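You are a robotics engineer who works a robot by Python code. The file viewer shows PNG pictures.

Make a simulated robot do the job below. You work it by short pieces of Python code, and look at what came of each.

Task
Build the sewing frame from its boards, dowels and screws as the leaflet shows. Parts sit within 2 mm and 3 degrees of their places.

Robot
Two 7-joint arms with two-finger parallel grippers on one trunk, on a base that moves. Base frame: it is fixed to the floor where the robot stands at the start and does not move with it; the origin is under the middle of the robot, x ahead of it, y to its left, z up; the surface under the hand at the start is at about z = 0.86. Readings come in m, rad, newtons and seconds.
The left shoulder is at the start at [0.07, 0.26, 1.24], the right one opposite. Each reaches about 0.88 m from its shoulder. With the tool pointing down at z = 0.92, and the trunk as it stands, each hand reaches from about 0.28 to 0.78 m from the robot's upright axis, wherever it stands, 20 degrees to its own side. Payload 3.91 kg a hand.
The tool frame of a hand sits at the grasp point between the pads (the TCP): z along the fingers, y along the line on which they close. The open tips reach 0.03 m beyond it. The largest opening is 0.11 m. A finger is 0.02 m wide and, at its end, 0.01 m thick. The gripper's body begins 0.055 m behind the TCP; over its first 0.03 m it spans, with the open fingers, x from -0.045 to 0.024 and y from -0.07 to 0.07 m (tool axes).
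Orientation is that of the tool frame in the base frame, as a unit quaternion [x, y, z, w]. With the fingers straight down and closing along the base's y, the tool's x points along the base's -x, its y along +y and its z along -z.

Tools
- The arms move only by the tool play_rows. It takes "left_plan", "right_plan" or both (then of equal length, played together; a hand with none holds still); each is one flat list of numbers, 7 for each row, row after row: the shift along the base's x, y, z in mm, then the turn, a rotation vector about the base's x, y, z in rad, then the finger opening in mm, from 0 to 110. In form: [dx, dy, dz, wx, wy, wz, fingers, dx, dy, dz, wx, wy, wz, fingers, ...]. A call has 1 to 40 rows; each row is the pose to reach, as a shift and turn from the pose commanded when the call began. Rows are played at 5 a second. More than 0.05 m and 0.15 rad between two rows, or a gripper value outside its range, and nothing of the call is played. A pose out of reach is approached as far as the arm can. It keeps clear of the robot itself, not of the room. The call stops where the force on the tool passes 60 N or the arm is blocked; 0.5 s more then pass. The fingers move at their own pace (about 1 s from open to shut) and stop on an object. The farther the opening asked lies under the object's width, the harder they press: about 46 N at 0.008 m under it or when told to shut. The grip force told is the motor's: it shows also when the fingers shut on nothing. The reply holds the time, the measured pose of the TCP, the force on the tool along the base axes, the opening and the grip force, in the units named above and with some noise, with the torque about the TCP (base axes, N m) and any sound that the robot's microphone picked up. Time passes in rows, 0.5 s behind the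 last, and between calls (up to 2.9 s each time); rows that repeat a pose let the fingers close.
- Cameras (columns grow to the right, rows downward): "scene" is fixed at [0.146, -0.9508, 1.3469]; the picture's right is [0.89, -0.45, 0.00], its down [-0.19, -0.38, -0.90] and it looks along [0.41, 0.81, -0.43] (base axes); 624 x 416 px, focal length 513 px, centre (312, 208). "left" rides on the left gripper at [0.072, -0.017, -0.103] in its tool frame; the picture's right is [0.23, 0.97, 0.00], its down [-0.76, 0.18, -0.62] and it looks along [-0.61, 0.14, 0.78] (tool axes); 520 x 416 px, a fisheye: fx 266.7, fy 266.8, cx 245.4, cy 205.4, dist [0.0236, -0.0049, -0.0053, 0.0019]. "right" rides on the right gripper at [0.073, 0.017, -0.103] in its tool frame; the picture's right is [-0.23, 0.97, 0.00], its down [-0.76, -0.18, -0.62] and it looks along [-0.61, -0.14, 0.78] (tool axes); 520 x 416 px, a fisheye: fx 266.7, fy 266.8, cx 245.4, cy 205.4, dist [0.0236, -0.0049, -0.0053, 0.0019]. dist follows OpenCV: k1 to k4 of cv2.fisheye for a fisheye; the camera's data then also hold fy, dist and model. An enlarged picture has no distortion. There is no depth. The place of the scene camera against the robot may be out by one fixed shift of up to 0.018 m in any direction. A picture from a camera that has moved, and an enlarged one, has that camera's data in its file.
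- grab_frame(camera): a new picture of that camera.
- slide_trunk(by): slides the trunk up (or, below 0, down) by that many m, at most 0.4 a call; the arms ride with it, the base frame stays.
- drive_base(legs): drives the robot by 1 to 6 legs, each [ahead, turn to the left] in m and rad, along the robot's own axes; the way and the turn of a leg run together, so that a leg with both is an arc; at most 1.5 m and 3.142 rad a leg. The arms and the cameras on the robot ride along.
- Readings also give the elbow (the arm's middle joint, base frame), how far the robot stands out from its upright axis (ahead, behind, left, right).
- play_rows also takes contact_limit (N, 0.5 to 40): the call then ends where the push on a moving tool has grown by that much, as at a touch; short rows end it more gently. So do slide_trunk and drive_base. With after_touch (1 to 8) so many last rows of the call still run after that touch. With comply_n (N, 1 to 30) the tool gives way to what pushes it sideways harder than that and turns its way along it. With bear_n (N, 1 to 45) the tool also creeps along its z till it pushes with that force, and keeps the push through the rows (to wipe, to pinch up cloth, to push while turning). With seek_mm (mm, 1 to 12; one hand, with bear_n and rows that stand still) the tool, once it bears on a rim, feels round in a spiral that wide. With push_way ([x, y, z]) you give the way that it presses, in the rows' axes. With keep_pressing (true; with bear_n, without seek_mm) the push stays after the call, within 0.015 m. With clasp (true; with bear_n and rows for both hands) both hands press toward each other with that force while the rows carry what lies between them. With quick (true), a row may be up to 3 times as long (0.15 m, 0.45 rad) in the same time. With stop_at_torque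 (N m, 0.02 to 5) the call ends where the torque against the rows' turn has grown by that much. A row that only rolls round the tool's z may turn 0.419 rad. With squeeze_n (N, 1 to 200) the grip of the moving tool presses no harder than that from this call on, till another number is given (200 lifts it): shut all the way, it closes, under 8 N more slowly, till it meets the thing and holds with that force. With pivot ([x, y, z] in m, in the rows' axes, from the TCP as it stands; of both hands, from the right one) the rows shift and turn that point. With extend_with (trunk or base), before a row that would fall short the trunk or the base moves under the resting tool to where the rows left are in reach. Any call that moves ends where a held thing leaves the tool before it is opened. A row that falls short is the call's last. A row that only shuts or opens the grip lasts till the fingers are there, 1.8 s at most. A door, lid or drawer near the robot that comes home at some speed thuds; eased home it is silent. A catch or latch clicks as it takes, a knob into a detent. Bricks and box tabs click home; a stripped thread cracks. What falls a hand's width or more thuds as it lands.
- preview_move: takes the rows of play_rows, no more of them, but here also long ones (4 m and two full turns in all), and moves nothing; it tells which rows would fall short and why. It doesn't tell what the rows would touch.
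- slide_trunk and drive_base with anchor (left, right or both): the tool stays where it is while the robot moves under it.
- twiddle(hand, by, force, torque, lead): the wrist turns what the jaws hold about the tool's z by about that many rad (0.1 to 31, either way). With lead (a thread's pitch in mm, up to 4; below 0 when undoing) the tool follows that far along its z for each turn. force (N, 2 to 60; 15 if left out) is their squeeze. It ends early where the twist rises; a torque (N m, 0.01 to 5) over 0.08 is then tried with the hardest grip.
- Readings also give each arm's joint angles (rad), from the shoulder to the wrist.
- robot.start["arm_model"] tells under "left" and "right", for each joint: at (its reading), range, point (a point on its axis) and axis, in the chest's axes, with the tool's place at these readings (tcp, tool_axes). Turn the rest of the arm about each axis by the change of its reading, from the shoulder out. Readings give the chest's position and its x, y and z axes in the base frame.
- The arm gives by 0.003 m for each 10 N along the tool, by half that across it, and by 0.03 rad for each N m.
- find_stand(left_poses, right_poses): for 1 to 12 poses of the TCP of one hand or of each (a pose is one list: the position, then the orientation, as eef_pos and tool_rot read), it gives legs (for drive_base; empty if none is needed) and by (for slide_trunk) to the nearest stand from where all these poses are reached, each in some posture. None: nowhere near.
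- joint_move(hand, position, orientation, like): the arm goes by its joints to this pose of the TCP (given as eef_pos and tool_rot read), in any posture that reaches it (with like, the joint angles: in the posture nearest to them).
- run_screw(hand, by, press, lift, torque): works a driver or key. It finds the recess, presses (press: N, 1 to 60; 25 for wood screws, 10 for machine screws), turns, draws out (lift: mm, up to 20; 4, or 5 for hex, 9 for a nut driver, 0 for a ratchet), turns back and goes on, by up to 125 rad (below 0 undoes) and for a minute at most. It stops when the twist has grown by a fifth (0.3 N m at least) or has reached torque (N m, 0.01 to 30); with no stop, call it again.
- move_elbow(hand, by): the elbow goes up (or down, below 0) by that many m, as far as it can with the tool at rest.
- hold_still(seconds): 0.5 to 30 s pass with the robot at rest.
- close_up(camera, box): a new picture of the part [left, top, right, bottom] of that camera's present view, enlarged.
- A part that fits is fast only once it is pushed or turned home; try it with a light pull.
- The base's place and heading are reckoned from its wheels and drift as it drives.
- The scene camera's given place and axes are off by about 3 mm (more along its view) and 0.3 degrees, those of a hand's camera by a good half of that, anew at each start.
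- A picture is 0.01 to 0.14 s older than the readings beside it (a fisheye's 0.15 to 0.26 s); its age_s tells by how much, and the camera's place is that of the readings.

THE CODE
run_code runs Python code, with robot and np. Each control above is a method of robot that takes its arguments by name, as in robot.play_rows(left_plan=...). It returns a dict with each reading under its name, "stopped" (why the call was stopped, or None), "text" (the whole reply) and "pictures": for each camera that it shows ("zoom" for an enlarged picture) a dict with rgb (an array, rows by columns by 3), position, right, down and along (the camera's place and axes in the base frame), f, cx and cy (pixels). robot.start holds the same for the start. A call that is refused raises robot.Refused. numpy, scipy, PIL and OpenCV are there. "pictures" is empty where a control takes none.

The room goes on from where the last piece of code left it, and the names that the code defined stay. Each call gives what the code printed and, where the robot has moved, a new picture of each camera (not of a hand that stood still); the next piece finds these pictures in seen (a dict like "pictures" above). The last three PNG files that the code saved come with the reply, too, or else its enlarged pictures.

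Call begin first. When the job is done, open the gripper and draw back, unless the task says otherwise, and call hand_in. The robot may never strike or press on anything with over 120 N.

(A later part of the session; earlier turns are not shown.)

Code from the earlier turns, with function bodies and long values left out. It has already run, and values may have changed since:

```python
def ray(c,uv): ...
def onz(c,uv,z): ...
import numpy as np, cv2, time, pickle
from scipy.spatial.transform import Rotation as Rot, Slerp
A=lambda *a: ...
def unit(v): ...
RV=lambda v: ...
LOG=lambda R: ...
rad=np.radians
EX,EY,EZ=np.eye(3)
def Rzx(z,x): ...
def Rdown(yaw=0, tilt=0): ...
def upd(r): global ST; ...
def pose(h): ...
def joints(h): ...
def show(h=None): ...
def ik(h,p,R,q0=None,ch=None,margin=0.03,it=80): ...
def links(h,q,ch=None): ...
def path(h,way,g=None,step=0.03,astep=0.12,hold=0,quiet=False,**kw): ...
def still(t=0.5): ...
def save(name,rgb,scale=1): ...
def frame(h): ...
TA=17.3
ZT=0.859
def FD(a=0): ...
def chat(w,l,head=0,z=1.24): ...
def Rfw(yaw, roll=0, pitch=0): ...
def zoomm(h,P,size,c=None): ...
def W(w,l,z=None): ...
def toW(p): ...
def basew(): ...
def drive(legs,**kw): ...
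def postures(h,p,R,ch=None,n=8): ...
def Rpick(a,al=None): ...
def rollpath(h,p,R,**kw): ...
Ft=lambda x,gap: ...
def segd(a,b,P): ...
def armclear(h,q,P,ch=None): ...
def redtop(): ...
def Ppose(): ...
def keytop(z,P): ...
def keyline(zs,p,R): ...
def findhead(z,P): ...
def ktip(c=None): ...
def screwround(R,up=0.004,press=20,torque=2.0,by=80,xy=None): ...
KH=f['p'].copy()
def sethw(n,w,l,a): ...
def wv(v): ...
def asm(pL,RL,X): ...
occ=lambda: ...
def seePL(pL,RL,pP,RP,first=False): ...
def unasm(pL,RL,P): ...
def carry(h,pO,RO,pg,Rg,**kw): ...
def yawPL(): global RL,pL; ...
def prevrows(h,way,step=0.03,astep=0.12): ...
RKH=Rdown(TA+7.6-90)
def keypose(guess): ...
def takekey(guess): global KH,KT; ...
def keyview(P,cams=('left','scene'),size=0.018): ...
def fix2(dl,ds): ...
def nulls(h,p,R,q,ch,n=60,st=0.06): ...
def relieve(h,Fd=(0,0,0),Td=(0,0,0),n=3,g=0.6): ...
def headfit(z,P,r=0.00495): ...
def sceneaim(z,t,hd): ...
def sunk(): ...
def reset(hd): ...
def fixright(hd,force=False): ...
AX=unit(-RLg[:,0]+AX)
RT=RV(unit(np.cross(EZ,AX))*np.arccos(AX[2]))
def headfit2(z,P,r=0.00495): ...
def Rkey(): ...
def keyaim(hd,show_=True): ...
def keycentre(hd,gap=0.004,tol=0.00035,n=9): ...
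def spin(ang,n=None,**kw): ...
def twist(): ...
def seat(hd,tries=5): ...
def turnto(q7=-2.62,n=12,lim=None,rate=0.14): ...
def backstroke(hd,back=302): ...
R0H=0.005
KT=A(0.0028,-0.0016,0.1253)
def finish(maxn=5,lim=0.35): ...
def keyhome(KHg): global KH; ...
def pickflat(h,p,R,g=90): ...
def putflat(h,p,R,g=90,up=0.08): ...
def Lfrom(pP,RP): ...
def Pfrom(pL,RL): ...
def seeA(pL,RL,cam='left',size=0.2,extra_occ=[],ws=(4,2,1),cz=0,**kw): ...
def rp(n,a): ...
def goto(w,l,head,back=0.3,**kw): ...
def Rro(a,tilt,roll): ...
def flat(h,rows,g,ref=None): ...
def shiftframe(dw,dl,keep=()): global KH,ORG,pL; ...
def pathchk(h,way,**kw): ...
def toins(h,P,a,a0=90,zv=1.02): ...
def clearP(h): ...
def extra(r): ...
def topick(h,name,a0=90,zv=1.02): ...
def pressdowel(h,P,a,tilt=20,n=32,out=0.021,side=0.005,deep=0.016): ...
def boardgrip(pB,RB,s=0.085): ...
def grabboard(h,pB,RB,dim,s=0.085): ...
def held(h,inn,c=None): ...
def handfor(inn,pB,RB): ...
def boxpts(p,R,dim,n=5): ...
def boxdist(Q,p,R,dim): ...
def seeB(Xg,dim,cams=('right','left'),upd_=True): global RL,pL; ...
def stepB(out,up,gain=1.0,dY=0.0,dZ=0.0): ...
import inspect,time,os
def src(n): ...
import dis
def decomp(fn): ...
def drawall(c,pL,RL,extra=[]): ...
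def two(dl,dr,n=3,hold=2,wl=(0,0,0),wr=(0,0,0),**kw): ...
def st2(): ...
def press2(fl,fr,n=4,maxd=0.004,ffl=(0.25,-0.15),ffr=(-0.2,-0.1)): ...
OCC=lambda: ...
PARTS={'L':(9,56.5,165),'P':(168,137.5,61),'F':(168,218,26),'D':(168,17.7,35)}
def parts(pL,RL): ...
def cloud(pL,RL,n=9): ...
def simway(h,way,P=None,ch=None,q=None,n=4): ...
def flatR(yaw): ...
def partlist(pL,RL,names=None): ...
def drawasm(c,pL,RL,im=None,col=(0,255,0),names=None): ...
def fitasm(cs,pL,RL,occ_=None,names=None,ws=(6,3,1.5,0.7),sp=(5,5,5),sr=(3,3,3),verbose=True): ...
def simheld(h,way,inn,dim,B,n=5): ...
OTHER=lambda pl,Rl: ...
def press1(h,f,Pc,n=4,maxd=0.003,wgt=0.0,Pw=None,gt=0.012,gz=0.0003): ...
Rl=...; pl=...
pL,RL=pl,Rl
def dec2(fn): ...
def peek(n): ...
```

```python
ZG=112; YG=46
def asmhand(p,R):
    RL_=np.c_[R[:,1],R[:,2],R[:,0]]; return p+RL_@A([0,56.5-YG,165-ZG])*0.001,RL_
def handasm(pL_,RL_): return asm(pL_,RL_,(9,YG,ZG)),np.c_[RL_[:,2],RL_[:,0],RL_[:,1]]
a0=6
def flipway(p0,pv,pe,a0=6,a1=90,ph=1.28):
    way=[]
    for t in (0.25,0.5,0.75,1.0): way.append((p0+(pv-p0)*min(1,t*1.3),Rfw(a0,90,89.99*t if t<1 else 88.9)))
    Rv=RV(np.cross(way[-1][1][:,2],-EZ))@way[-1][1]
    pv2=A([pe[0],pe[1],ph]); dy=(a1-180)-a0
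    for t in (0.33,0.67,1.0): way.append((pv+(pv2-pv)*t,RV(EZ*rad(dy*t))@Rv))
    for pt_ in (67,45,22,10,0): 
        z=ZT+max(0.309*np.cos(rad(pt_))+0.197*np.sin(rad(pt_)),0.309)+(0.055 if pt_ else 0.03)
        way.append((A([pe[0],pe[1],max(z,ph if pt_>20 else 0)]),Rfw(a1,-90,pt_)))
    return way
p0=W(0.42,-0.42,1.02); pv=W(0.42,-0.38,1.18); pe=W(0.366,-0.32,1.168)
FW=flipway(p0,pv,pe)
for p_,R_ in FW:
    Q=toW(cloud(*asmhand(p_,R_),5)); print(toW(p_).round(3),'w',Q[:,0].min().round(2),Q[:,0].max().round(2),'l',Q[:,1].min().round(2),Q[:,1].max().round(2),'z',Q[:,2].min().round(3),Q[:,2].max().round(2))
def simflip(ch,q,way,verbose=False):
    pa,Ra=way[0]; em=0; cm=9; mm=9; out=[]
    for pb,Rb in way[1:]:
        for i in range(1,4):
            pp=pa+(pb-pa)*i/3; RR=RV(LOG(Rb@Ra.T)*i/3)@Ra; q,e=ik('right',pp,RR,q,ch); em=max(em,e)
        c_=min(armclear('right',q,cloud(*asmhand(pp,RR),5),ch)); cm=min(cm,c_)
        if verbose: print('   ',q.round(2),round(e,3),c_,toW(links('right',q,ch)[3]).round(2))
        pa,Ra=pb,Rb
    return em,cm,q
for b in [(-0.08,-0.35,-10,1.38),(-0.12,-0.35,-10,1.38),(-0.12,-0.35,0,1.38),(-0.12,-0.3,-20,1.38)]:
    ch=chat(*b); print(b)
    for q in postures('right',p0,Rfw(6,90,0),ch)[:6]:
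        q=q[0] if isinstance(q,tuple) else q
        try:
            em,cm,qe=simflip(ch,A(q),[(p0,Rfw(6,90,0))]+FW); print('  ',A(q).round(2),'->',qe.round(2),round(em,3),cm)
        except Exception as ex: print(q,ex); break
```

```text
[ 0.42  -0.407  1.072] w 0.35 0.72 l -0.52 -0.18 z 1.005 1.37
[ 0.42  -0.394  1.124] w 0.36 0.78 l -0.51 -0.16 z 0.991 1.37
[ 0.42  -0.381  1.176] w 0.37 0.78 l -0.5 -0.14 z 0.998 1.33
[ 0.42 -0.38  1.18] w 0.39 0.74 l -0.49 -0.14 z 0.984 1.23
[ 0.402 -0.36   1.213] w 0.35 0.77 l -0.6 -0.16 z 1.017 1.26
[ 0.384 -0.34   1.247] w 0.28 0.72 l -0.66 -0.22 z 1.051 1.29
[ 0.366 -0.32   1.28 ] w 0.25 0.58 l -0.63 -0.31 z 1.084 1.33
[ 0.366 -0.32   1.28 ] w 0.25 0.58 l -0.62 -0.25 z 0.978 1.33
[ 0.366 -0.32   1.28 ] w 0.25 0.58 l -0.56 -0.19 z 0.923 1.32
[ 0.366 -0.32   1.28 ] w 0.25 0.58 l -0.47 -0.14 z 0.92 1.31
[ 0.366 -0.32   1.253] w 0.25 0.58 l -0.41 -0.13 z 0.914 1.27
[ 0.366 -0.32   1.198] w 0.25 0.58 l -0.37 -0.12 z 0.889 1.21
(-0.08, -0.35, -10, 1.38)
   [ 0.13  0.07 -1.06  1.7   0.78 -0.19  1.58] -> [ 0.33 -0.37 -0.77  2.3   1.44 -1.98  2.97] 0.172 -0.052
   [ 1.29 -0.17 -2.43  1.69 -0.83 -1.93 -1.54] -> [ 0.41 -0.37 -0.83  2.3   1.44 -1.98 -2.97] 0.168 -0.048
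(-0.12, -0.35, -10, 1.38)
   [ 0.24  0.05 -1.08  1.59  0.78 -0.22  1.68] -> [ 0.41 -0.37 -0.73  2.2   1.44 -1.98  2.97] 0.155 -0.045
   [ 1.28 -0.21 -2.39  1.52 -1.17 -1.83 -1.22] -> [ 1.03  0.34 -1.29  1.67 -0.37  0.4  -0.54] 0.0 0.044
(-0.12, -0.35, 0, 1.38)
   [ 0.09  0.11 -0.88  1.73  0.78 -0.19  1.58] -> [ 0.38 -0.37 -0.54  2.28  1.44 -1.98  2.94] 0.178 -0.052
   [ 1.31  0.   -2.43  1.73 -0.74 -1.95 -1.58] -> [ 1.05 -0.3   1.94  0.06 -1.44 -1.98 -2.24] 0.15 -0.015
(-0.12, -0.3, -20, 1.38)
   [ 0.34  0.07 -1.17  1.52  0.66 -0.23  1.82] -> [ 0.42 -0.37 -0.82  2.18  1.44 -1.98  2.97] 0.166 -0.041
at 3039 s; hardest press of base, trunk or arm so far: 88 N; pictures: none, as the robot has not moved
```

```python
ch=chat(-0.12,-0.35,-10,1.38)
print([ (j['range']) for j in robot.start['arm_model']['right']['joints']] if 'joints' in robot.start['arm_model']['right'] else robot.start['arm_model']['right'])
RZ=RV(EZ*np.pi)
def simflip(ch,q,way,verbose=False,B=False):
    pa,Ra=way[0]; em=0; cm=9
    for pb,Rb in way[1:]:
        for i in range(1,4):
            pp=pa+(pb-pa)*i/3; RR=RV(LOG(Rb@Ra.T)*i/3)@Ra; q,e=ik('right',pp,RR@RZ if B else RR,q,ch); em=max(em,e)
        c_=min(armclear('right',q,cloud(*asmhand(pp,RR),5),ch)); cm=min(cm,c_)
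        if verbose: print('   ',q.round(2),round(e,3),c_,toW(links('right',q,ch)[3]).round(2))
        pa,Ra=pb,Rb
    return em,cm,q
for B in(False,True):
    R0_=Rfw(6,90,0)@(RZ if B else np.eye(3))
    for q in postures('right',p0,R0_,ch)[:3]:
        q=A(q[0] if isinstance(q,tuple) else q); print(B,q.round(2)); simflip(ch,q,[(p0,Rfw(6,90,0))]+FW,True,B)
```

```text
{'at': [2.2876, 0.66741, -2.0087, 1.84935, -1.45997, 0.53494, 2.65971], 'range': [[-1.15192, 2.96706], [-0.40143, 2.56563], [-2.56563, 2.56563], [0.03491, 2.51327], [-1.46608, 1.46608], [-2.00713, 2.00713], [-3.00197, 3.00197]], 'point': [[0.0698, -0.1877, 0.0001], [0.0698, -0.26, 0.0001], [0.137, -0.3303, 0.0587], [0.3155, -0.4722, 0.1969], [0.4579, -0.2863, 0.1906], [0.4929, -0.3047, 0.1239], [0.4928, -0.3047, 0.0689]], 'axis': [[0.0, -1.0, 0.0001], [0.6571, -0.0001, -0.7538], [0.5921, -0.6189, 0.5161], [-0.3972, 0.3332, 0.8551], [0.762, -0.3995, 0.5096], [0.4643, 0.8857, 0.0], [-0.0002, 0.0001, -1.0]], 'slides': [False, False, False, False, False, False, False], 'tcp': [0.4928, -0.3047, -0.0661], 'tool_axes': [[-1.0, 0.001, 0.0002], [0.001, 1.0, 0.0001], [-0.0002, 0.0001, -1.0]]}
False [ 0.24  0.05 -1.08  1.59  0.78 -0.22  1.68]
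    [ 0.31 -0.07 -1.    1.84  0.93 -0.89  1.3 ] 0.0 0.044 [ 0.04 -0.59  1.03]
    [ 0.43 -0.37 -0.79  1.79  1.44 -1.23  0.56] 0.032 0.023 [ 0.09 -0.49  1.08]
    [ 0.64 -0.34 -0.55  1.74 -0.12 -1.98  2.04] 0.027 0.025 [ 0.16 -0.52  1.11]
    [ 0.75 -0.37 -0.57  1.48  0.21 -1.98  1.79] 0.081 0.004 [ 0.18 -0.51  1.14]
    [ 0.76 -0.37 -0.67  1.55  0.41 -1.98  2.26] 0.105 -0.011 [ 0.18 -0.51  1.15]
    [ 0.76 -0.37 -0.74  1.65  0.36 -1.98  2.95] 0.123 -0.045 [ 0.18 -0.51  1.15]
    [ 0.87 -0.37 -0.87  1.6   0.96 -1.98  2.97] 0.155 -0.035 [ 0.2  -0.51  1.17]
    [ 0.74 -0.37 -0.81  1.82  1.12 -1.98  2.97] 0.126 -0.04 [ 0.18 -0.51  1.14]
    [ 0.68 -0.37 -0.8   1.97  1.35 -1.98  2.97] 0.108 -0.019 [ 0.16 -0.5   1.13]
    [ 0.6  -0.37 -0.77  2.13  1.44 -1.98  2.97] 0.11 0.014 [ 0.14 -0.5   1.11]
    [ 0.51 -0.37 -0.75  2.19  1.44 -1.98  2.97] 0.121 0.023 [ 0.12 -0.5   1.09]
    [ 0.41 -0.37 -0.73  2.2   1.44 -1.98  2.97] 0.141 0.04 [ 0.09 -0.49  1.07]
False [ 1.28 -0.21 -2.39  1.52 -1.17 -1.83 -1.22]
    [ 1.47 -0.11 -2.08  1.8  -1.31 -1.38 -1.35] 0.0 0.044 [ 0.28 -0.61  1.33]
    [ 1.66 -0.06 -1.85  1.82 -1.3  -0.77 -1.54] 0.0 0.044 [ 0.28 -0.63  1.4 ]
    [ 1.77 -0.09 -1.68  1.57 -1.37 -0.19 -1.76] 0.0 0.044 [ 0.28 -0.62  1.45]
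    [ 1.81 -0.22 -1.76  1.15 -1.44  0.3  -2.06] 0.0 0.044 [ 0.27 -0.57  1.46]
    [ 1.9  -0.25 -1.77  1.17 -1.44  0.4  -1.45] 0.0 0.044 [ 0.26 -0.56  1.49]
    [ 1.99 -0.28 -1.75  1.2  -1.44  0.48 -0.82] 0.0 0.044 [ 0.25 -0.54  1.52]
    [ 2.08 -0.32 -1.74  1.2  -1.44  0.57 -0.22] 0.0 0.044 [ 0.23 -0.53  1.55]
    [ 1.89 -0.02 -1.52  1.51 -1.21  0.37 -0.07] 0.0 0.044 [ 0.26 -0.64  1.5 ]
    [ 1.67  0.18 -1.39  1.69 -0.97  0.26 -0.09] 0.0 0.044 [ 0.27 -0.72  1.42]
    [ 1.4   0.31 -1.29  1.77 -0.68  0.23 -0.22] 0.0 0.044 [ 0.25 -0.77  1.33]
    [ 1.22  0.34 -1.27  1.76 -0.51  0.27 -0.36] 0.0 0.044 [ 0.23 -0.78  1.26]
    [ 1.03  0.34 -1.29  1.67 -0.37  0.4  -0.54] 0.0 0.044 [ 0.2  -0.77  1.2 ]
True [ 0.25  0.06 -1.1   1.58  0.8  -0.23 -1.45]
    [ 0.32 -0.07 -1.02  1.84  0.94 -0.9  -1.83] 0.0 0.044 [ 0.04 -0.59  1.03]
    [ 0.43 -0.37 -0.79  1.79  1.44 -1.23 -2.58] 0.032 0.023 [ 0.09 -0.49  1.08]
    [ 0.64 -0.34 -0.55  1.74 -0.12 -1.98 -1.1 ] 0.027 0.025 [ 0.16 -0.52  1.11]
    [ 0.75 -0.37 -0.57  1.48  0.21 -1.98 -1.35] 0.081 0.004 [ 0.18 -0.51  1.14]
    [ 0.76 -0.37 -0.67  1.55  0.41 -1.98 -0.88] 0.105 -0.011 [ 0.18 -0.51  1.15]
    [ 0.77 -0.37 -0.74  1.65  0.45 -1.98 -0.26] 0.125 -0.045 [ 0.18 -0.51  1.15]
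    [ 0.8  -0.37 -0.83  1.71  0.56 -1.98  0.3 ] 0.142 -0.033 [ 0.19 -0.51  1.16]
    [ 0.72 -0.37 -0.81  1.87  0.89 -1.98  0.15] 0.118 -0.033 [ 0.17 -0.5   1.14]
    [ 0.68 -0.37 -0.81  1.99  1.29 -1.98 -0.04] 0.106 -0.017 [ 0.16 -0.5   1.13]
    [ 0.63 -0.37 -0.8   2.14  1.44 -1.98 -0.01] 0.107 0.01 [ 0.15 -0.5   1.11]
    [ 0.54 -0.37 -0.78  2.2   1.44 -1.98 -0.02] 0.119 0.021 [ 0.12 -0.5   1.1 ]
    [ 0.42 -0.37 -0.74  2.2   1.44 -1.98 -0.12] 0.14 0.041 [ 0.09 -0.49  1.07]
True [ 1.28 -0.21 -2.39  1.52 -1.17 -1.83  1.93]
    [ 1.47 -0.12 -2.08  1.8  -1.31 -1.38  1.79] 0.0 0.044 [ 0.28 -0.61  1.33]
    [ 1.66 -0.06 -1.85  1.82 -1.29 -0.77  1.61] 0.0 0.044 [ 0.28 -0.63  1.4 ]
    [ 1.77 -0.09 -1.68  1.57 -1.37 -0.19  1.38] 0.0 0.044 [ 0.28 -0.62  1.45]
    [ 1.81 -0.22 -1.76  1.15 -1.44  0.3   1.08] 0.0 0.044 [ 0.27 -0.57  1.46]
    [ 1.9  -0.25 -1.77  1.17 -1.44  0.4   1.69] 0.0 0.044 [ 0.26 -0.56  1.49]
    [ 1.99 -0.28 -1.75  1.2  -1.44  0.48  2.32] 0.0 0.044 [ 0.25 -0.54  1.52]
    [ 2.08 -0.32 -1.74  1.2  -1.44  0.57  2.92] 0.0 0.044 [ 0.23 -0.53  1.55]
    [ 1.76 -0.05 -1.32  1.44 -1.44  0.25  2.97] 0.002 0.045 [ 0.27 -0.63  1.46]
    [ 1.5   0.12 -1.09  1.64 -1.28  0.13  2.95] 0.0 0.044 [ 0.27 -0.7   1.37]
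    [ 1.22  0.22 -0.96  1.74 -1.01  0.14  2.81] 0.0 0.044 [ 0.25 -0.74  1.27]
    [ 1.04  0.25 -0.93  1.73 -0.86  0.2   2.65] 0.0 0.044 [ 0.22 -0.74  1.21]
    [ 0.86  0.25 -0.94  1.64 -0.73  0.33  2.44] 0.0 0.044 [ 0.18 -0.74  1.15]
at 3039 s; hardest press of base, trunk or arm so far: 88 N; pictures: none, as the robot has not moved
```

```python
YP=94
def lefton(pL_,RL_,x=272): return asm(pL_,RL_,(x,YP,61)),np.c_[-RL_[:,1],np.cross(-RL_[:,0],-RL_[:,1]),-RL_[:,0]]
def simq(h,ch,q,way,n=3):
    pa,Ra=way[0]; em=0; Q=[q]
    for pb,Rb in way[1:]:
        for i in range(1,n+1):
            q,e=ik(h,pa+(pb-pa)*i/n,RV(LOG(Rb@Ra.T)*i/n)@Ra,q,ch); em=max(em,e); Q.append(q)
        pa,Ra=pb,Rb
    return em,np.array(Q)
gl0=lefton(pL,RL); print(toW(gl0[0]))
res=[]
for b in [(-0.12,-0.35,-10,1.42),(-0.10,-0.35,0,1.42),(-0.10,-0.3,-10,1.42),(-0.10,-0.4,0,1.42),(-0.08,-0.4,10,1.42),(-0.08,-0.3,0,1.42)]:
  ch=chat(*b)
  for a0 in (25,45):
    p0=W(0.40,-0.42,1.02); R0_=Rfw(a0,90,0); pv=W(0.40,-0.44,1.14); pe=W(0.366,-0.36,1.168)
    FW=flipway(p0,pv,pe,a0,90,1.25)
    q,e=ik('right',p0,R0_,A([1.1,0.2,-2.0,1.8,-0.5,-1.2,-1.7]),ch)
    em,Q=simq('right',ch,q,[(p0,R0_)]+FW)
    gl1=lefton(*asmhand(p0,R0_))
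    ql,el=ik('left',*gl0,A([1.8,0.1,-1.8,1.2,-1.2,0.3,0.2]),ch)
    eml,QL=simq('left',ch,ql,[gl0,(gl0[0]+EZ*0.1,gl0[1]),gl1,(gl1[0]+EZ*0.09,gl1[1])])
    print(b,a0,'R',round(e,3),round(em,3),'q0',Q[0].round(1),'q2min %.2f q5min %.2f'%(Q[:,1].min(),Q[:,4].min()),'qe',Q[-1].round(1),'| L',round(el,3),round(eml,3),'q2min %.2f'%QL[:,1].min(),QL[6].round(1))
```

```text
[ 0.4837 -0.5     1.1306]
(-0.12, -0.35, -10, 1.42) 25 R 0.032 0.038 q0 [ 1.2 -0.2 -2.5  1.5 -1.4 -2.  -0.9] q2min -0.31 q5min -1.44 qe [ 1.   0.4 -1.3  1.6 -0.4  0.5 -0.6] | L 0.003 0.036 q2min -0.37 [ 1.9 -0.4 -2.5  0.6 -1.4  1.1  3. ]
(-0.12, -0.35, -10, 1.42) 45 R 0.061 0.071 q0 [ 0.9  0.1 -2.5  0.8  1.3 -0.  -3. ] q2min -0.23 q5min -1.15 qe [ 1.1  0.4 -1.6  1.6 -0.1  0.5 -0.5] | L 0.003 0.095 q2min -0.37 [ 1.9 -0.4 -2.5  0.5 -1.4  1.4  3. ]
(-0.1, -0.35, 0, 1.42) 25 R 0.023 0.013 q0 [ 1.2 -0.1 -2.5  1.7 -1.3 -2.  -1. ] q2min -0.13 q5min -1.44 qe [ 1.1  0.7 -1.7  1.9  0.1  0.4 -0.5] | L 0.039 0.039 q2min -0.37 [ 1.9 -0.4 -1.9  0.7 -1.4  0.7  3. ]
(-0.1, -0.35, 0, 1.42) 45 R 0.087 0.101 q0 [ 0.9  0.3 -2.5  0.9  1.4 -0.  -3. ] q2min -0.02 q5min -0.99 qe [ 1.2  0.7 -1.8  1.9  0.2  0.4 -0.4] | L 0.039 0.077 q2min -0.37 [ 1.9 -0.4 -2.1  0.5 -1.4  0.9  3. ]
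(-0.1, -0.3, -10, 1.42) 25 R 0.034 0.04 q0 [ 1.2 -0.1 -2.5  1.6 -1.4 -2.  -0.9] q2min -0.21 q5min -1.44 qe [ 1.2  0.6 -1.6  1.7 -0.   0.6 -0.5] | L 0.024 0.039 q2min -0.37 [ 1.9 -0.4 -2.2  0.6 -1.4  0.9  3. ]
(-0.1, -0.3, -10, 1.42) 45 R 0.066 0.081 q0 [ 0.9  0.2 -2.5  0.8  1.4  0.1 -3. ] q2min -0.12 q5min -1.04 qe [ 1.2  0.6 -1.7  1.7  0.1  0.6 -0.4] | L 0.024 0.085 q2min -0.37 [ 1.9 -0.4 -2.4  0.5 -1.4  1.2  3. ]
(-0.1, -0.4, 0, 1.42) 25 R 0.008 0.002 q0 [ 1.2 -0.2 -2.5  1.6 -1.3 -2.  -1. ] q2min -0.23 q5min -1.44 qe [ 0.9  0.6 -1.3  1.8 -0.2  0.3 -0.6] | L 0.014 0.024 q2min -0.37 [ 2.  -0.4 -2.1  0.7 -1.4  0.8  3. ]
(-0.1, -0.4, 0, 1.42) 45 R 0.058 0.063 q0 [ 1.3 -0.2 -2.5  1.7 -1.4 -2.  -0.9] q2min -0.26 q5min -1.44 qe [ 1.2  0.6 -1.7  1.8  0.1  0.3 -0.5] | L 0.014 0.065 q2min -0.37 [ 1.9 -0.4 -2.5  0.4 -1.4  1.4  3. ]
(-0.08, -0.4, 10, 1.42) 25 R 0.031 0.052 q0 [ 1.3  0.  -2.5  1.9 -0.9 -2.  -1.4] q2min 0.03 q5min -1.44 qe [ 0.8  0.8 -1.3  2.1 -0.1  0.2 -0.6] | L 0.051 0.05 q2min -0.37 [ 1.9 -0.4 -1.8  0.9 -1.4  0.5  3. ]
(-0.08, -0.4, 10, 1.42) 45 R 0.056 0.04 q0 [ 1.3  0.  -2.5  1.9 -1.4 -2.  -1. ] q2min -0.09 q5min -1.44 qe [ 0.8  0.8 -1.3  2.1 -0.1  0.2 -0.6] | L 0.051 0.075 q2min -0.37 [ 1.9 -0.4 -1.9  0.7 -1.4  0.7  3. ]
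(-0.08, -0.3, 0, 1.42) 25 R 0.042 0.02 q0 [ 1.3  0.  -2.5  1.9 -1.2 -2.  -1.1] q2min -0.02 q5min -1.44 qe [ 0.9  0.8 -1.3  2.  -0.2  0.4 -0.6] | L 0.065 0.076 q2min -0.37 [ 1.9 -0.4 -1.8  0.7 -1.4  0.5  3. ]
(-0.08, -0.3, 0, 1.42) 45 R 0.093 0.106 q0 [ 0.9  0.4 -2.5  1.   1.4  0.1 -3. ] q2min 0.09 q5min -0.90 qe [ 1.3  0.8 -2.   2.   0.3  0.4 -0.5] | L 0.065 0.1 q2min -0.37 [ 1.9 -0.4 -1.9  0.6 -1.4  0.7  3. ]
at 3039 s; hardest press of base, trunk or arm so far: 88 N; pictures: none, as the robot has not moved
```

```python
QR=A(robot.start['arm_model']['right']['range']); QLr=A(robot.start['arm_model']['left']['range'])
def marg(h,Q):
    Q=np.atleast_2d(Q); r=(QR if h=='right' else QLr).copy(); r[1,0]=-0.3; r[3,0]=0.3
    return float(np.minimum(Q-r[:,0],r[:,1]-Q).min())
def lefton(pL_,RL_,t=15):
    X,Y,Z=RL_.T; t=rad(t); z=-X*np.cos(t)+Y*np.sin(t); x=Y*np.cos(t)+X*np.sin(t)
    dep=0.055*np.cos(t)-0.045*np.sin(t)-0.006
    return asm(pL_,RL_,(318-dep*1000,YP,61)),Rzx(z,x)
rng=np.random.default_rng(1); res=[]; t0=time.time()
while time.time()-t0<45:
    hd_=rng.uniform(-20,10); cz=rng.uniform(1.3,1.42); ch=chat(-0.10,-0.35,hd_,cz)
    p0=W(rng.uniform(0.36,0.5),rng.uniform(-0.45,-0.15),rng.uniform(0.98,1.1)); a0=rng.uniform(-10,60); R0_=Rfw(a0,90,0)
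    gl1=lefton(*asmhand(p0,R0_))
    ql,el=ik('left',*gl1,A([1.8,0.2,-1.8,1.4,-1.0,0.3,-0.2]),ch,0.03,40)
    if el>0.001: continue
    ql2,el=ik('left',gl1[0]-gl1[1][:,2]*0.08,gl1[1],ql,ch,0.03,30)
    if el>0.001: continue
    q,e=ik('right',p0,R0_,A([1.0,0.3,-1.7,1.8,-0.7,-0.9,-1.7]),ch,0.03,40)
    if e>0.001: continue
    res.append((min(marg('left',[ql,ql2]),marg('right',q)),hd_,cz,toW(p0),a0,ql,q))
res.sort(key=lambda r:-r[0]); print(len(res))
for r in res[:12]: print(round(r[0],2),'head %.0f cz %.2f'%r[1:3],r[3].round(2),'a0 %.0f'%r[4],r[5].round(1),r[6].round(1))
```

```text
285
0.1 head 10 cz 1.36 [ 0.44 -0.24  0.98] a0 8 [ 2.1 -0.2 -1.9  1.2 -1.3  0.4 -0.2] [ 1.2 -0.2 -2.2  1.4 -0.7 -1.9 -1.8]
0.09 head 7 cz 1.35 [ 0.48 -0.25  1.  ] a0 -0 [ 2.1 -0.2 -2.   1.  -1.2  0.5 -0.4] [ 1.1 -0.2 -2.1  1.3 -0.9 -1.9 -1.7]
0.09 head -5 cz 1.37 [ 0.47 -0.39  0.99] a0 -9 [ 2.  -0.2 -2.   1.1 -1.3  0.4 -0.3] [ 1.2 -0.2 -2.2  1.3 -0.7 -1.8 -1.7]
0.08 head 8 cz 1.42 [ 0.46 -0.27  1.05] a0 2 [ 2.1 -0.2 -2.   1.1 -1.3  0.4 -0.4] [ 1.1 -0.1 -2.1  1.4 -0.9 -1.9 -1.7]
0.07 head 6 cz 1.41 [ 0.49 -0.27  1.04] a0 -7 [ 2.1 -0.2 -2.   1.  -1.2  0.5 -0.5] [ 1.1 -0.2 -2.   1.1 -1.  -1.8 -1.6]
0.07 head 1 cz 1.40 [ 0.44 -0.33  1.03] a0 -3 [ 2.1 -0.2 -1.9  1.2 -1.3  0.4 -0.2] [ 1.1 -0.1 -2.1  1.4 -0.8 -1.9 -1.7]
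0.07 head 3 cz 1.41 [ 0.43 -0.31  1.03] a0 2 [ 2.1 -0.1 -1.9  1.3 -1.3  0.3 -0.1] [ 1.1 -0.1 -2.2  1.5 -0.7 -1.9 -1.8]
0.06 head 8 cz 1.37 [ 0.47 -0.25  1.  ] a0 -8 [ 2.1 -0.2 -2.   1.1 -1.2  0.4 -0.5] [ 1.  -0.2 -1.9  1.  -1.1 -1.9 -1.6]
0.06 head 10 cz 1.36 [ 0.49 -0.22  0.99] a0 5 [ 2.1 -0.2 -2.   0.9 -1.2  0.5 -0.5] [ 1.2 -0.2 -2.2  1.2 -0.7 -1.7 -1.7]
0.06 head 4 cz 1.41 [ 0.49 -0.28  1.08] a0 -7 [ 2.1 -0.2 -2.   1.  -1.3  0.5 -0.5] [ 1.1 -0.2 -1.8  1.2 -1.2 -2.  -1.6]
0.05 head -1 cz 1.42 [ 0.47 -0.29  1.1 ] a0 -6 [ 2.2 -0.1 -2.   1.2 -1.3  0.5 -0.4] [ 1.1 -0.2 -1.9  1.2 -1.1 -1.9 -1.7]
0.05 head -11 cz 1.39 [ 0.4  -0.43  1.  ] a0 -7 [ 2.  -0.1 -1.8  1.4 -1.3  0.3  0. ] [ 1.2 -0.2 -2.4  1.5 -0.6 -2.  -1.8]
at 3039 s; hardest press of base, trunk or arm so far: 88 N; pictures: none, as the robot has not moved
```

```python
def asmhand(p,R):   # camera on the -Z side: tool x=-Z, y=-X, z=Y
    RL_=np.c_[-R[:,1],R[:,2],-R[:,0]]; return p+RL_@A([0,56.5-YG,165-ZG])*0.001,RL_
def handasm(pL_,RL_): return asm(pL_,RL_,(9,YG,ZG)),np.c_[-RL_[:,2],-RL_[:,0],RL_[:,1]]
def flipB(p0,a0,a1,pe,PP=74,zr=1.27):
    xy=lambda z:A([pe[0],pe[1],z])
    way=[(p0,Rfw(a0,-90,0)),((p0+xy(1.15))/2,Rfw((a0+a1)/2,-90,0)),(xy(1.15),Rfw(a1,-90,0)),(xy(1.17),Rfw(a1,-90,25)),(xy(1.19),Rfw(a1,-90,50)),(xy(1.21),Rfw(a1,-90,PP))]
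    way+=[(xy(z),Rfw(a1,r,PP)) for r,z in((-135,1.22),(-180,1.24),(-225,1.26),(-270,zr))]
    way+=[(xy(z),Rfw(a1,90,t)) for t,z in((50,1.28),(30,1.28),(12,1.26),(0,1.20),(0,1.168))]
    return way
def simflip(ch,q,way,verbose=False):
    pa,Ra=way[0]; em=0; cm=9; Q=[q]
    for pb,Rb in way[1:]:
        for i in range(1,4):
            pp=pa+(pb-pa)*i/3; RR=RV(LOG(Rb@Ra.T)*i/3)@Ra; q,e=ik('right',pp,RR,q,ch); em=max(em,e); Q.append(q)
        C_=cloud(*asmhand(pp,RR),5); c_=armclear('right',q,C_,ch)[:2]; cm=min(cm,min(c_)); T=toW(C_)
        if verbose: print('   ',q.round(2),round(e,3),c_,'elb',toW(links('right',q,ch)[3]).round(2),'w %.2f %.2f l %.2f %.2f z %.2f %.2f'%(T[:,0].min(),T[:,0].max(),T[:,1].min(),T[:,1].max(),T[:,2].min(),T[:,2].max()))
        pa,Ra=pb,Rb
    return em,cm,np.array(Q)
ch=chat(-0.10,-0.35,-5,1.42); p0=W(0.44,-0.36,1.03)
for a0,a1 in((20,85),):
  way=flipB(p0,a0,a1,W(0.37,-0.38,0))
  for seed in([0.25,0.06,-1.1,1.58,0.8,-0.23,-1.45],[0.5,0.5,-1.2,1.8,0.5,-0.3,-1.2]):
    q,e=ik('right',*way[0],A(seed),ch); print(q.round(2),e,toW(links('right',q,ch)[3]).round(2))
    em,cm,Q=simflip(ch,q,way,True); print(em,cm,marg('right',Q))
```

```text
[ 0.28  0.13 -1.13  1.52  0.65 -0.15 -1.3 ] 9.628377557490474e-05 [ 0.06 -0.65  1.06]
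    [ 0.5   0.47 -1.2   1.78  0.12 -0.05 -0.94] 0.0 [0.378, 0.168] elb [ 0.11 -0.77  1.12] w 0.20 0.60 l -0.47 -0.18 z 1.08 1.40
    [ 0.8   0.58 -1.26  1.75 -0.29  0.41 -0.71] 0.0 [0.243, 0.162] elb [ 0.18 -0.82  1.2 ] w 0.15 0.50 l -0.44 -0.19 z 1.14 1.46
    [ 1.09  0.58 -1.32  1.91 -0.61  0.06 -0.46] 0.0 [0.281, 0.169] elb [ 0.23 -0.82  1.27] w 0.15 0.51 l -0.44 -0.08 z 1.10 1.47
    [ 1.41  0.42 -1.41  1.93 -1.01 -0.04 -0.12] 0.0 [0.268, 0.168] elb [ 0.29 -0.77  1.37] w 0.15 0.51 l -0.43 -0.02 z 1.05 1.42
    [ 1.65  0.18 -1.52  1.8  -1.34  0.08  0.07] 0.0 [0.252, 0.169] elb [ 0.32 -0.68  1.45] w 0.15 0.51 l -0.41 -0.03 z 1.02 1.33
    [ 1.63  0.17 -1.44  1.79 -1.41  0.07  0.85] 0.0 [0.24, 0.169] elb [ 0.32 -0.68  1.45] w 0.22 0.68 l -0.48 -0.04 z 1.02 1.35
    [ 1.66  0.17 -1.42  1.79 -1.44  0.11  1.65] 0.0 [0.206, 0.168] elb [ 0.32 -0.68  1.46] w 0.35 0.70 l -0.52 -0.15 z 1.03 1.34
    [ 1.71  0.17 -1.41  1.78 -1.44  0.15  2.44] 0.0 [0.196, 0.167] elb [ 0.32 -0.68  1.48] w 0.28 0.73 l -0.69 -0.22 z 1.00 1.35
    [ 1.73  0.16 -1.43  1.63 -1.44  0.27  2.97] 0.035 [0.161, 0.165] elb [ 0.32 -0.68  1.48] w 0.23 0.59 l -0.70 -0.33 z 1.00 1.32
    [ 1.33  0.32 -0.95  1.86 -1.44  0.04  2.97] 0.018 [0.183, 0.167] elb [ 0.3  -0.74  1.35] w 0.24 0.59 l -0.65 -0.26 z 0.93 1.32
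    [ 1.03  0.35 -0.65  1.98 -1.35 -0.04  2.91] 0.0 [0.21, 0.169] elb [ 0.26 -0.75  1.25] w 0.24 0.59 l -0.57 -0.21 z 0.91 1.31
    [ 0.75  0.37 -0.54  1.96 -1.12  0.05  2.64] 0.0 [0.254, 0.168] elb [ 0.2  -0.76  1.18] w 0.25 0.59 l -0.49 -0.19 z 0.92 1.28
    [ 0.54  0.35 -0.53  1.81 -0.98  0.22  2.32] 0.0 [0.266, 0.165] elb [ 0.14 -0.75  1.12] w 0.25 0.59 l -0.44 -0.18 z 0.89 1.21
    [ 0.51  0.35 -0.56  1.74 -0.97  0.25  2.22] 0.0 [0.27, 0.165] elb [ 0.13 -0.74  1.12] w 0.25 0.59 l -0.44 -0.18 z 0.86 1.18
0.0345002488969493 0.161 0.029999999999999805
[ 0.33  0.15 -1.23  1.51  0.73 -0.18 -1.25] 2.2717554975351925e-05 [ 0.08 -0.65  1.07]
    [ 0.57  0.49 -1.31  1.77  0.21 -0.06 -0.9 ] 0.0 [0.378, 0.168] elb [ 0.13 -0.78  1.13] w 0.20 0.60 l -0.47 -0.18 z 1.08 1.40
    [ 0.86  0.59 -1.37  1.75 -0.19  0.41 -0.67] 0.0 [0.243, 0.162] elb [ 0.19 -0.82  1.21] w 0.15 0.50 l -0.44 -0.19 z 1.14 1.46
    [ 1.16  0.59 -1.43  1.92 -0.52  0.08 -0.43] 0.0 [0.284, 0.169] elb [ 0.23 -0.83  1.29] w 0.15 0.51 l -0.44 -0.08 z 1.10 1.47
    [ 1.47  0.43 -1.51  1.94 -0.92 -0.02 -0.1 ] 0.0 [0.272, 0.169] elb [ 0.29 -0.78  1.39] w 0.15 0.51 l -0.43 -0.02 z 1.05 1.42
    [ 1.71  0.18 -1.6   1.81 -1.25  0.11  0.09] 0.0 [0.256, 0.169] elb [ 0.32 -0.68  1.47] w 0.15 0.51 l -0.41 -0.03 z 1.02 1.33
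    [ 1.68  0.18 -1.52  1.8  -1.33  0.1   0.87] 0.0 [0.253, 0.169] elb [ 0.32 -0.68  1.46] w 0.22 0.68 l -0.48 -0.04 z 1.02 1.35
    [ 1.67  0.17 -1.44  1.79 -1.42  0.11  1.65] 0.0 [0.209, 0.168] elb [ 0.32 -0.68  1.46] w 0.35 0.70 l -0.52 -0.15 z 1.03 1.34
    [ 1.71  0.17 -1.41  1.78 -1.44  0.15  2.44] 0.0 [0.196, 0.167] elb [ 0.32 -0.68  1.48] w 0.28 0.73 l -0.69 -0.22 z 1.00 1.35
    [ 1.73  0.16 -1.43  1.63 -1.44  0.27  2.97] 0.035 [0.161, 0.165] elb [ 0.32 -0.68  1.48] w 0.23 0.59 l -0.70 -0.33 z 1.00 1.32
    [ 1.33  0.32 -0.95  1.86 -1.44  0.04  2.97] 0.018 [0.183, 0.167] elb [ 0.3  -0.74  1.35] w 0.24 0.59 l -0.65 -0.26 z 0.93 1.32
    [ 1.03  0.35 -0.65  1.98 -1.35 -0.04  2.91] 0.0 [0.21, 0.169] elb [ 0.26 -0.75  1.25] w 0.24 0.59 l -0.57 -0.21 z 0.91 1.31
    [ 0.75  0.37 -0.54  1.96 -1.12  0.05  2.64] 0.0 [0.254, 0.168] elb [ 0.2  -0.76  1.18] w 0.25 0.59 l -0.49 -0.19 z 0.92 1.28
    [ 0.54  0.35 -0.53  1.81 -0.98  0.22  2.32] 0.0 [0.266, 0.165] elb [ 0.14 -0.75  1.12] w 0.25 0.59 l -0.44 -0.18 z 0.89 1.21
    [ 0.51  0.35 -0.56  1.74 -0.97  0.25  2.22] 0.0 [0.27, 0.165] elb [ 0.13 -0.74  1.12] w 0.25 0.59 l -0.44 -0.18 z 0.86 1.18
0.034500248896949214 0.161 0.029999999999999805
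at 3039 s; hardest press of base, trunk or arm so far: 88 N; pictures: none, as the robot has not moved
```

```python
p,R=pose('left'); path('left',[(p+FD(90)*0.04+EZ*0.05,R),(W(0.38,-0.05,1.2),R),(W(0.38,0.0,1.36),Rdown(TA-70,35))],g=40)
p,R=pose('right')
way=[(W(0.27,-0.40,1.02),R),(W(0.27,-0.50,1.08),Rfw(-10,-150,40)),(W(0.27,-0.55,1.12),Rfw(-15,-120,25))]
print(prevrows('right',way)); simway('right',way,cloud(pL,RL))
```

```text
every row is in reach
   [ 0.27 -0.4   1.02] q [ 0.75  1.09 -1.32  2.39 -0.74 -1.1   2.05] err 0.000 clear 0.124
   [ 0.27 -0.5   1.08] q [ 0.07  1.31 -0.72  2.46 -0.04 -1.16  0.97] err 0.000 clear 0.178
   [ 0.27 -0.55  1.12] q [-0.51  0.94 -0.04  2.46  0.36 -0.98 -0.3 ] err 0.000 clear 0.184
at 3043 s; hardest press of base, trunk or arm so far: 88 N; pictures: scene, left
```

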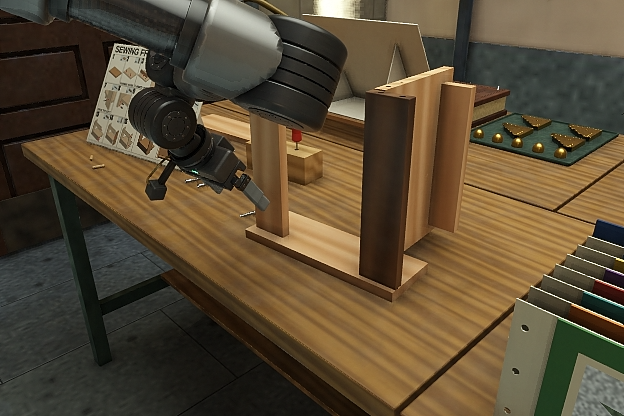

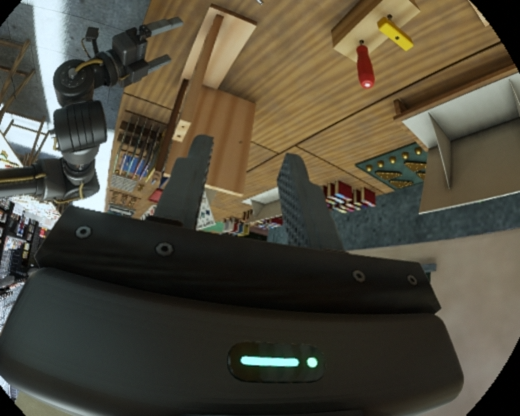

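```python
drive([(-0.27,0)])
(bw,bl),bh,_=basew()
def B2W(x,y,z):
    (bw,bl),bh,_=basew(); return W(bw,bl,z)+FD(bh)*x+FD(bh+90)*y
p,R=pose('right')
way=[(B2W(0.45,-0.32,1.04),Rfw(bh,-150,35)),(B2W(0.42,-0.34,1.06),Rfw(bh+5,-115,15)),(B2W(0.40,-0.32,1.06),Rfw(bh+10,-90,0))]
t=prevrows('right',way); print(t); simway('right',way)
if t.startswith('every'): path('right',way,g=50,hold=1)
show('right')
```

```text
drive  (array([-0.3847, -0.0759]), -2.93, 1.3915)
right hand would fall short: row 2, 3, 4, 5, 11, 12, 13, 14, 15, 16, 17 (row 2: the arm can't take that pose from this posture; short by 0.004 m and 0.017 rad; another posture of the arm reaches the last pose; with extend_with the robot looks for a place from which the rows are in reach)
   [ 0.048 -0.418  1.04 ] q [ 1.4   0.7  -2.24  2.34 -1.44 -1.59  2.97] err 0.008 clear 9
   [ 0.017 -0.437  1.06 ] q [ 1.32  0.79 -2.29  2.38 -1.44 -1.98  2.34] err 0.026 clear 9
   [-0.002 -0.416  1.06 ] q [ 1.16  0.85 -2.01  2.46 -1.44 -1.98  1.67] err 0.079 clear 9
right p [ 0.1203 -0.2415  0.9958] z [ 0.57   0.259 -0.78 ] x [-0.714 -0.313 -0.626] F [-0.5, -0.3, 0.1] T [0.02, 0.01, 0.0] gap 0.0997 gf 0.2 q [ 1.08  0.57 -1.66  2.23 -1.41 -1.22  2.97]
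at 3045 s; hardest press of base, trunk or arm so far: 88 N; pictures: scene, right, left
```

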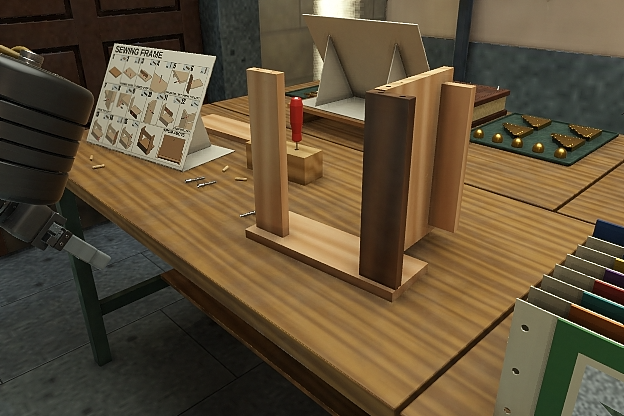

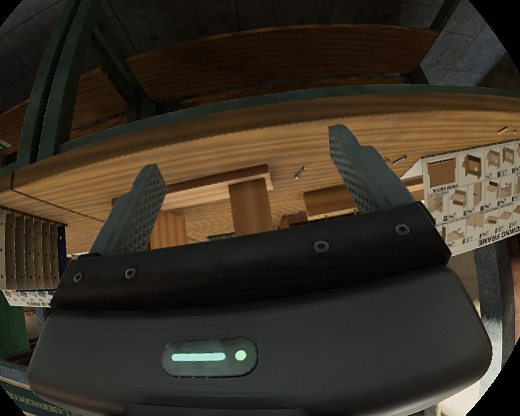

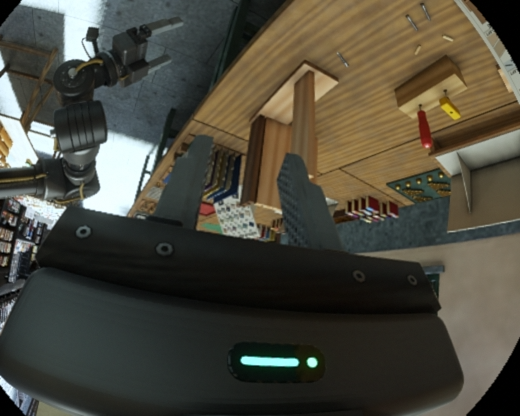

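```python
pt=B2W(0.42,-0.30,1.08); Rt=Rfw(bh+10,-90,0)
q,e=ik('right',pt,Rt,A([0.25,0.2,-1.1,1.9,0.8,-0.4,-1.3])); print(q.round(2),e)
q0=joints('right')
for s in np.linspace(0,1,6):
    Lk=links('right',q0+(q-q0)*s); print(toW(Lk[-1]).round(2),toW(Lk[3]).round(2))
r=upd(robot.joint_move(hand='right',position=[float(x) for x in pt],orientation=[float(x) for x in Rot.from_matrix(Rt).as_quat()],like=[float(x) for x in q])); print(extra(r),r['stopped']); show('right')
cs=frame('scene'); cl=frame('left')
save('a.png',zoomm('left',W(0.38,-0.95,1.0),0.35,cl)['rgb'],1.5)
```

```text
[-0.11  0.92 -1.01  2.24  0.98 -0.18 -1.21] 8.982299937017497e-05
[ 0.04 -0.28  1.  ] [-0.05 -0.54  1.23]
[-0.03 -0.21  0.96] [-0.1  -0.56  1.18]
[-0.05 -0.16  0.97] [-0.16 -0.58  1.14]
[-0.02 -0.17  1.01] [-0.23 -0.59  1.13]
[ 0.02 -0.26  1.05] [-0.3  -0.61  1.13]
[ 0.02 -0.4   1.08] [-0.35 -0.63  1.14]
 None
right p [ 0.1323 -0.3601  1.0799] z [ 0.909  0.416 -0.002] x [ 0.416 -0.909  0.002] F [0.6, 0.4, 0.5] T [0.01, 0.01, 0.02] gap 0.0997 gf 0.1 q [-0.13  0.92 -0.97  2.24  0.95 -0.18 -1.21]
at 3050 s; hardest press of base, trunk or arm so far: 88 N; pictures: scene, right, a.png
```

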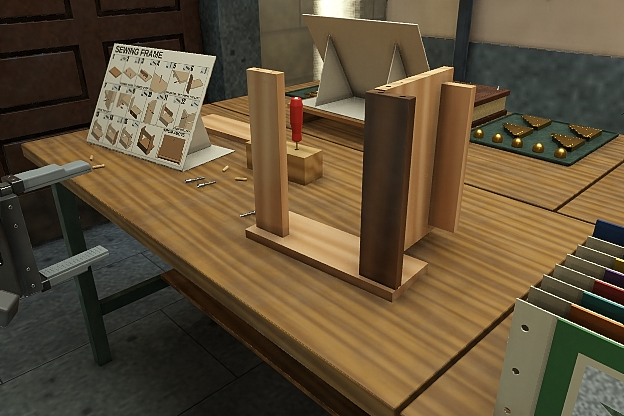

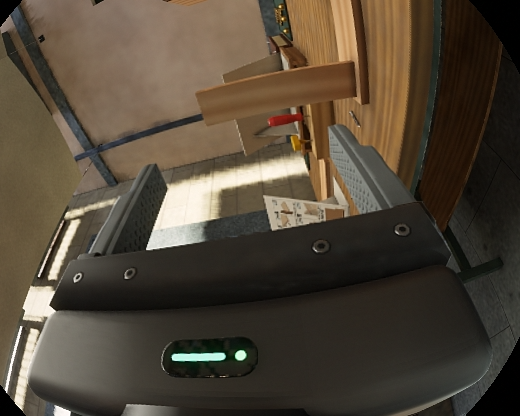

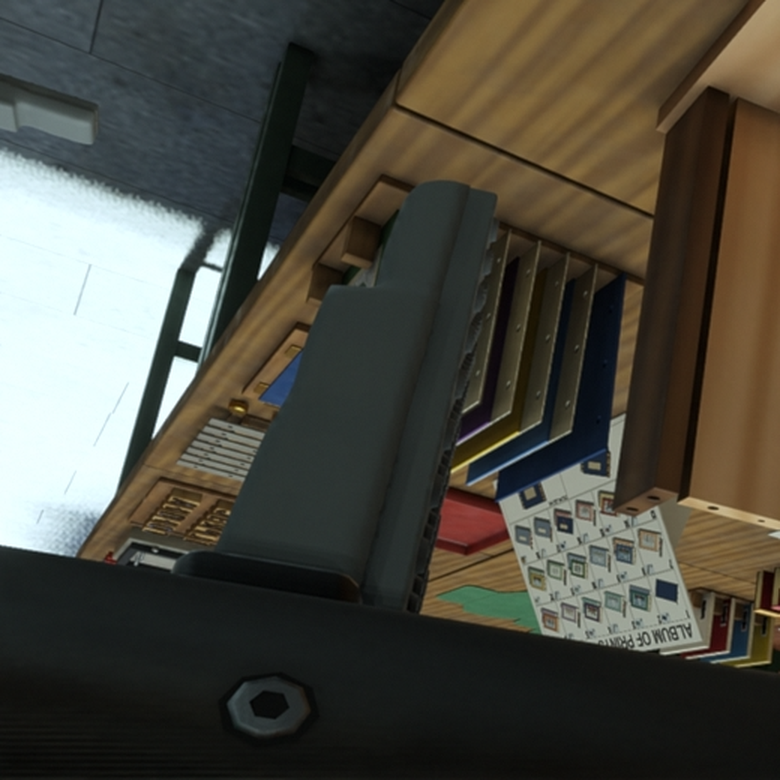

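```python
z=zoomm('left',W(0.38,-0.95,1.0),0.35,cl)
def tri2(c1,u1,c2,u2):
    d1=unit(ray(c1,u1)); d2=unit(ray(c2,u2)); o1,o2=c1['position'],c2['position']
    t=np.linalg.lstsq(np.c_[d1,-d2],o2-o1,rcond=None)[0]; a,b=o1+d1*t[0],o2+d2*t[1]; return (a+b)/2,np.linalg.norm(a-b)
try:
    P_,e=tri2(z,(606/1.5,450/1.5),cs,(597,218)); print(toW(P_),e)
    print(toW(onz(z,(625/1.5,278/1.5),0.88)), toW(onz(z,(385/1.5,177/1.5),0.87)), toW(onz(cs,(530,300),P_[2])))
except Exception as ex: print(ex); peek('ray')
print(prevrows('left',[(B2W(0.50,0.12,1.34),Rpick(bh-20,25))]))
show('left')
```

```text
[ 0.5067 -0.7891  1.0438] 0.00816606686246477
[ 0.4978 -0.782   0.88  ] [ 0.2627 -0.7922  0.87  ] [ 0.2703 -0.8087  1.0438]
every row is in reach
left p [0.1016 0.0606 1.359 ] z [ 0.353 -0.456 -0.817] x [-0.498  0.648 -0.577] F [-0.1, -0.1, 0.0] T [-0.01, -0.01, -0.02] gap 0.0398 gf 0.1 q [ 2.08  0.69 -1.63  2.05 -1.    0.29  1.98]
at 3050 s; hardest press of base, trunk or arm so far: 88 N; pictures: scene, 3270_zoom.png
```

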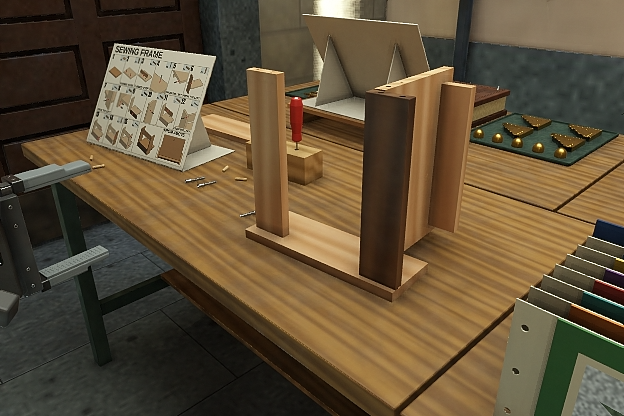

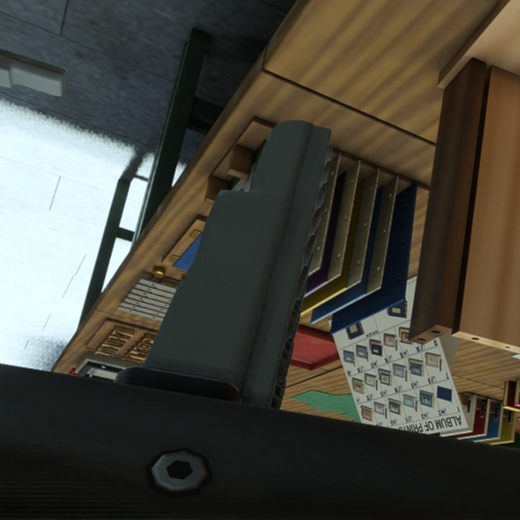

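```python
way=[(B2W(0.38,-0.22,1.08),Rfw(bh+22,-90,0))]
t=prevrows('right',way); print(t)
if t.startswith('every'): path('right',way,g=50,hold=1)
rollpath('left',B2W(0.50,0.12,1.34),Rpick(bh+20,15),g=44); show()
goto(-0.09,-0.30,-22,back=0)
still(0.6); show()
```

```text
every row is in reach
left p [0.1045 0.0667 1.3411] z [ 0.211  0.147 -0.966] x [0.793 0.552 0.258] F [-0.2, -0.1, 0.3] T [0.0, -0.02, -0.01] gap 0.0437 gf 0.2 q [ 2.36  0.23 -1.98  1.9  -1.23  0.42  0.39]
right p [ 0.0733 -0.2921  1.0799] z [0.803 0.595 0.005] x [ 0.595 -0.803 -0.006] F [0.3, -0.1, 1.0] T [-0.05, 0.01, -0.02] gap 0.0496 gf 0.0 q [-0.14  0.86 -1.06  2.31  0.82 -0.11 -1.32]
via [-0.385 -0.076] -37.2 0.37
drive  (array([-0.097 , -0.2972]), -37.25, 1.3924)
drive  (array([-0.0926, -0.3005]), -22.01, 1.3903)
left p [ 0.5039 -0.2177  1.3405] z [ 0.249  0.064 -0.966] x [0.931 0.257 0.257] F [0.3, -0.4, 1.0] T [0.0, -0.02, 0.01] gap 0.0437 gf 0.1 q [ 2.36  0.23 -1.98  1.91 -1.23  0.41  0.39]
right p [ 0.3579 -0.5469  1.0785] z [0.954 0.301 0.001] x [ 0.301 -0.954 -0.001] F [-0.1, 0.2, 0.5] T [0.0, -0.02, -0.01] gap 0.0496 gf 0.1 q [-0.14  0.86 -1.06  2.31  0.82 -0.11 -1.32]
at 3062 s; hardest press of base, trunk or arm so far: 88 N; pictures: scene, right, left
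```

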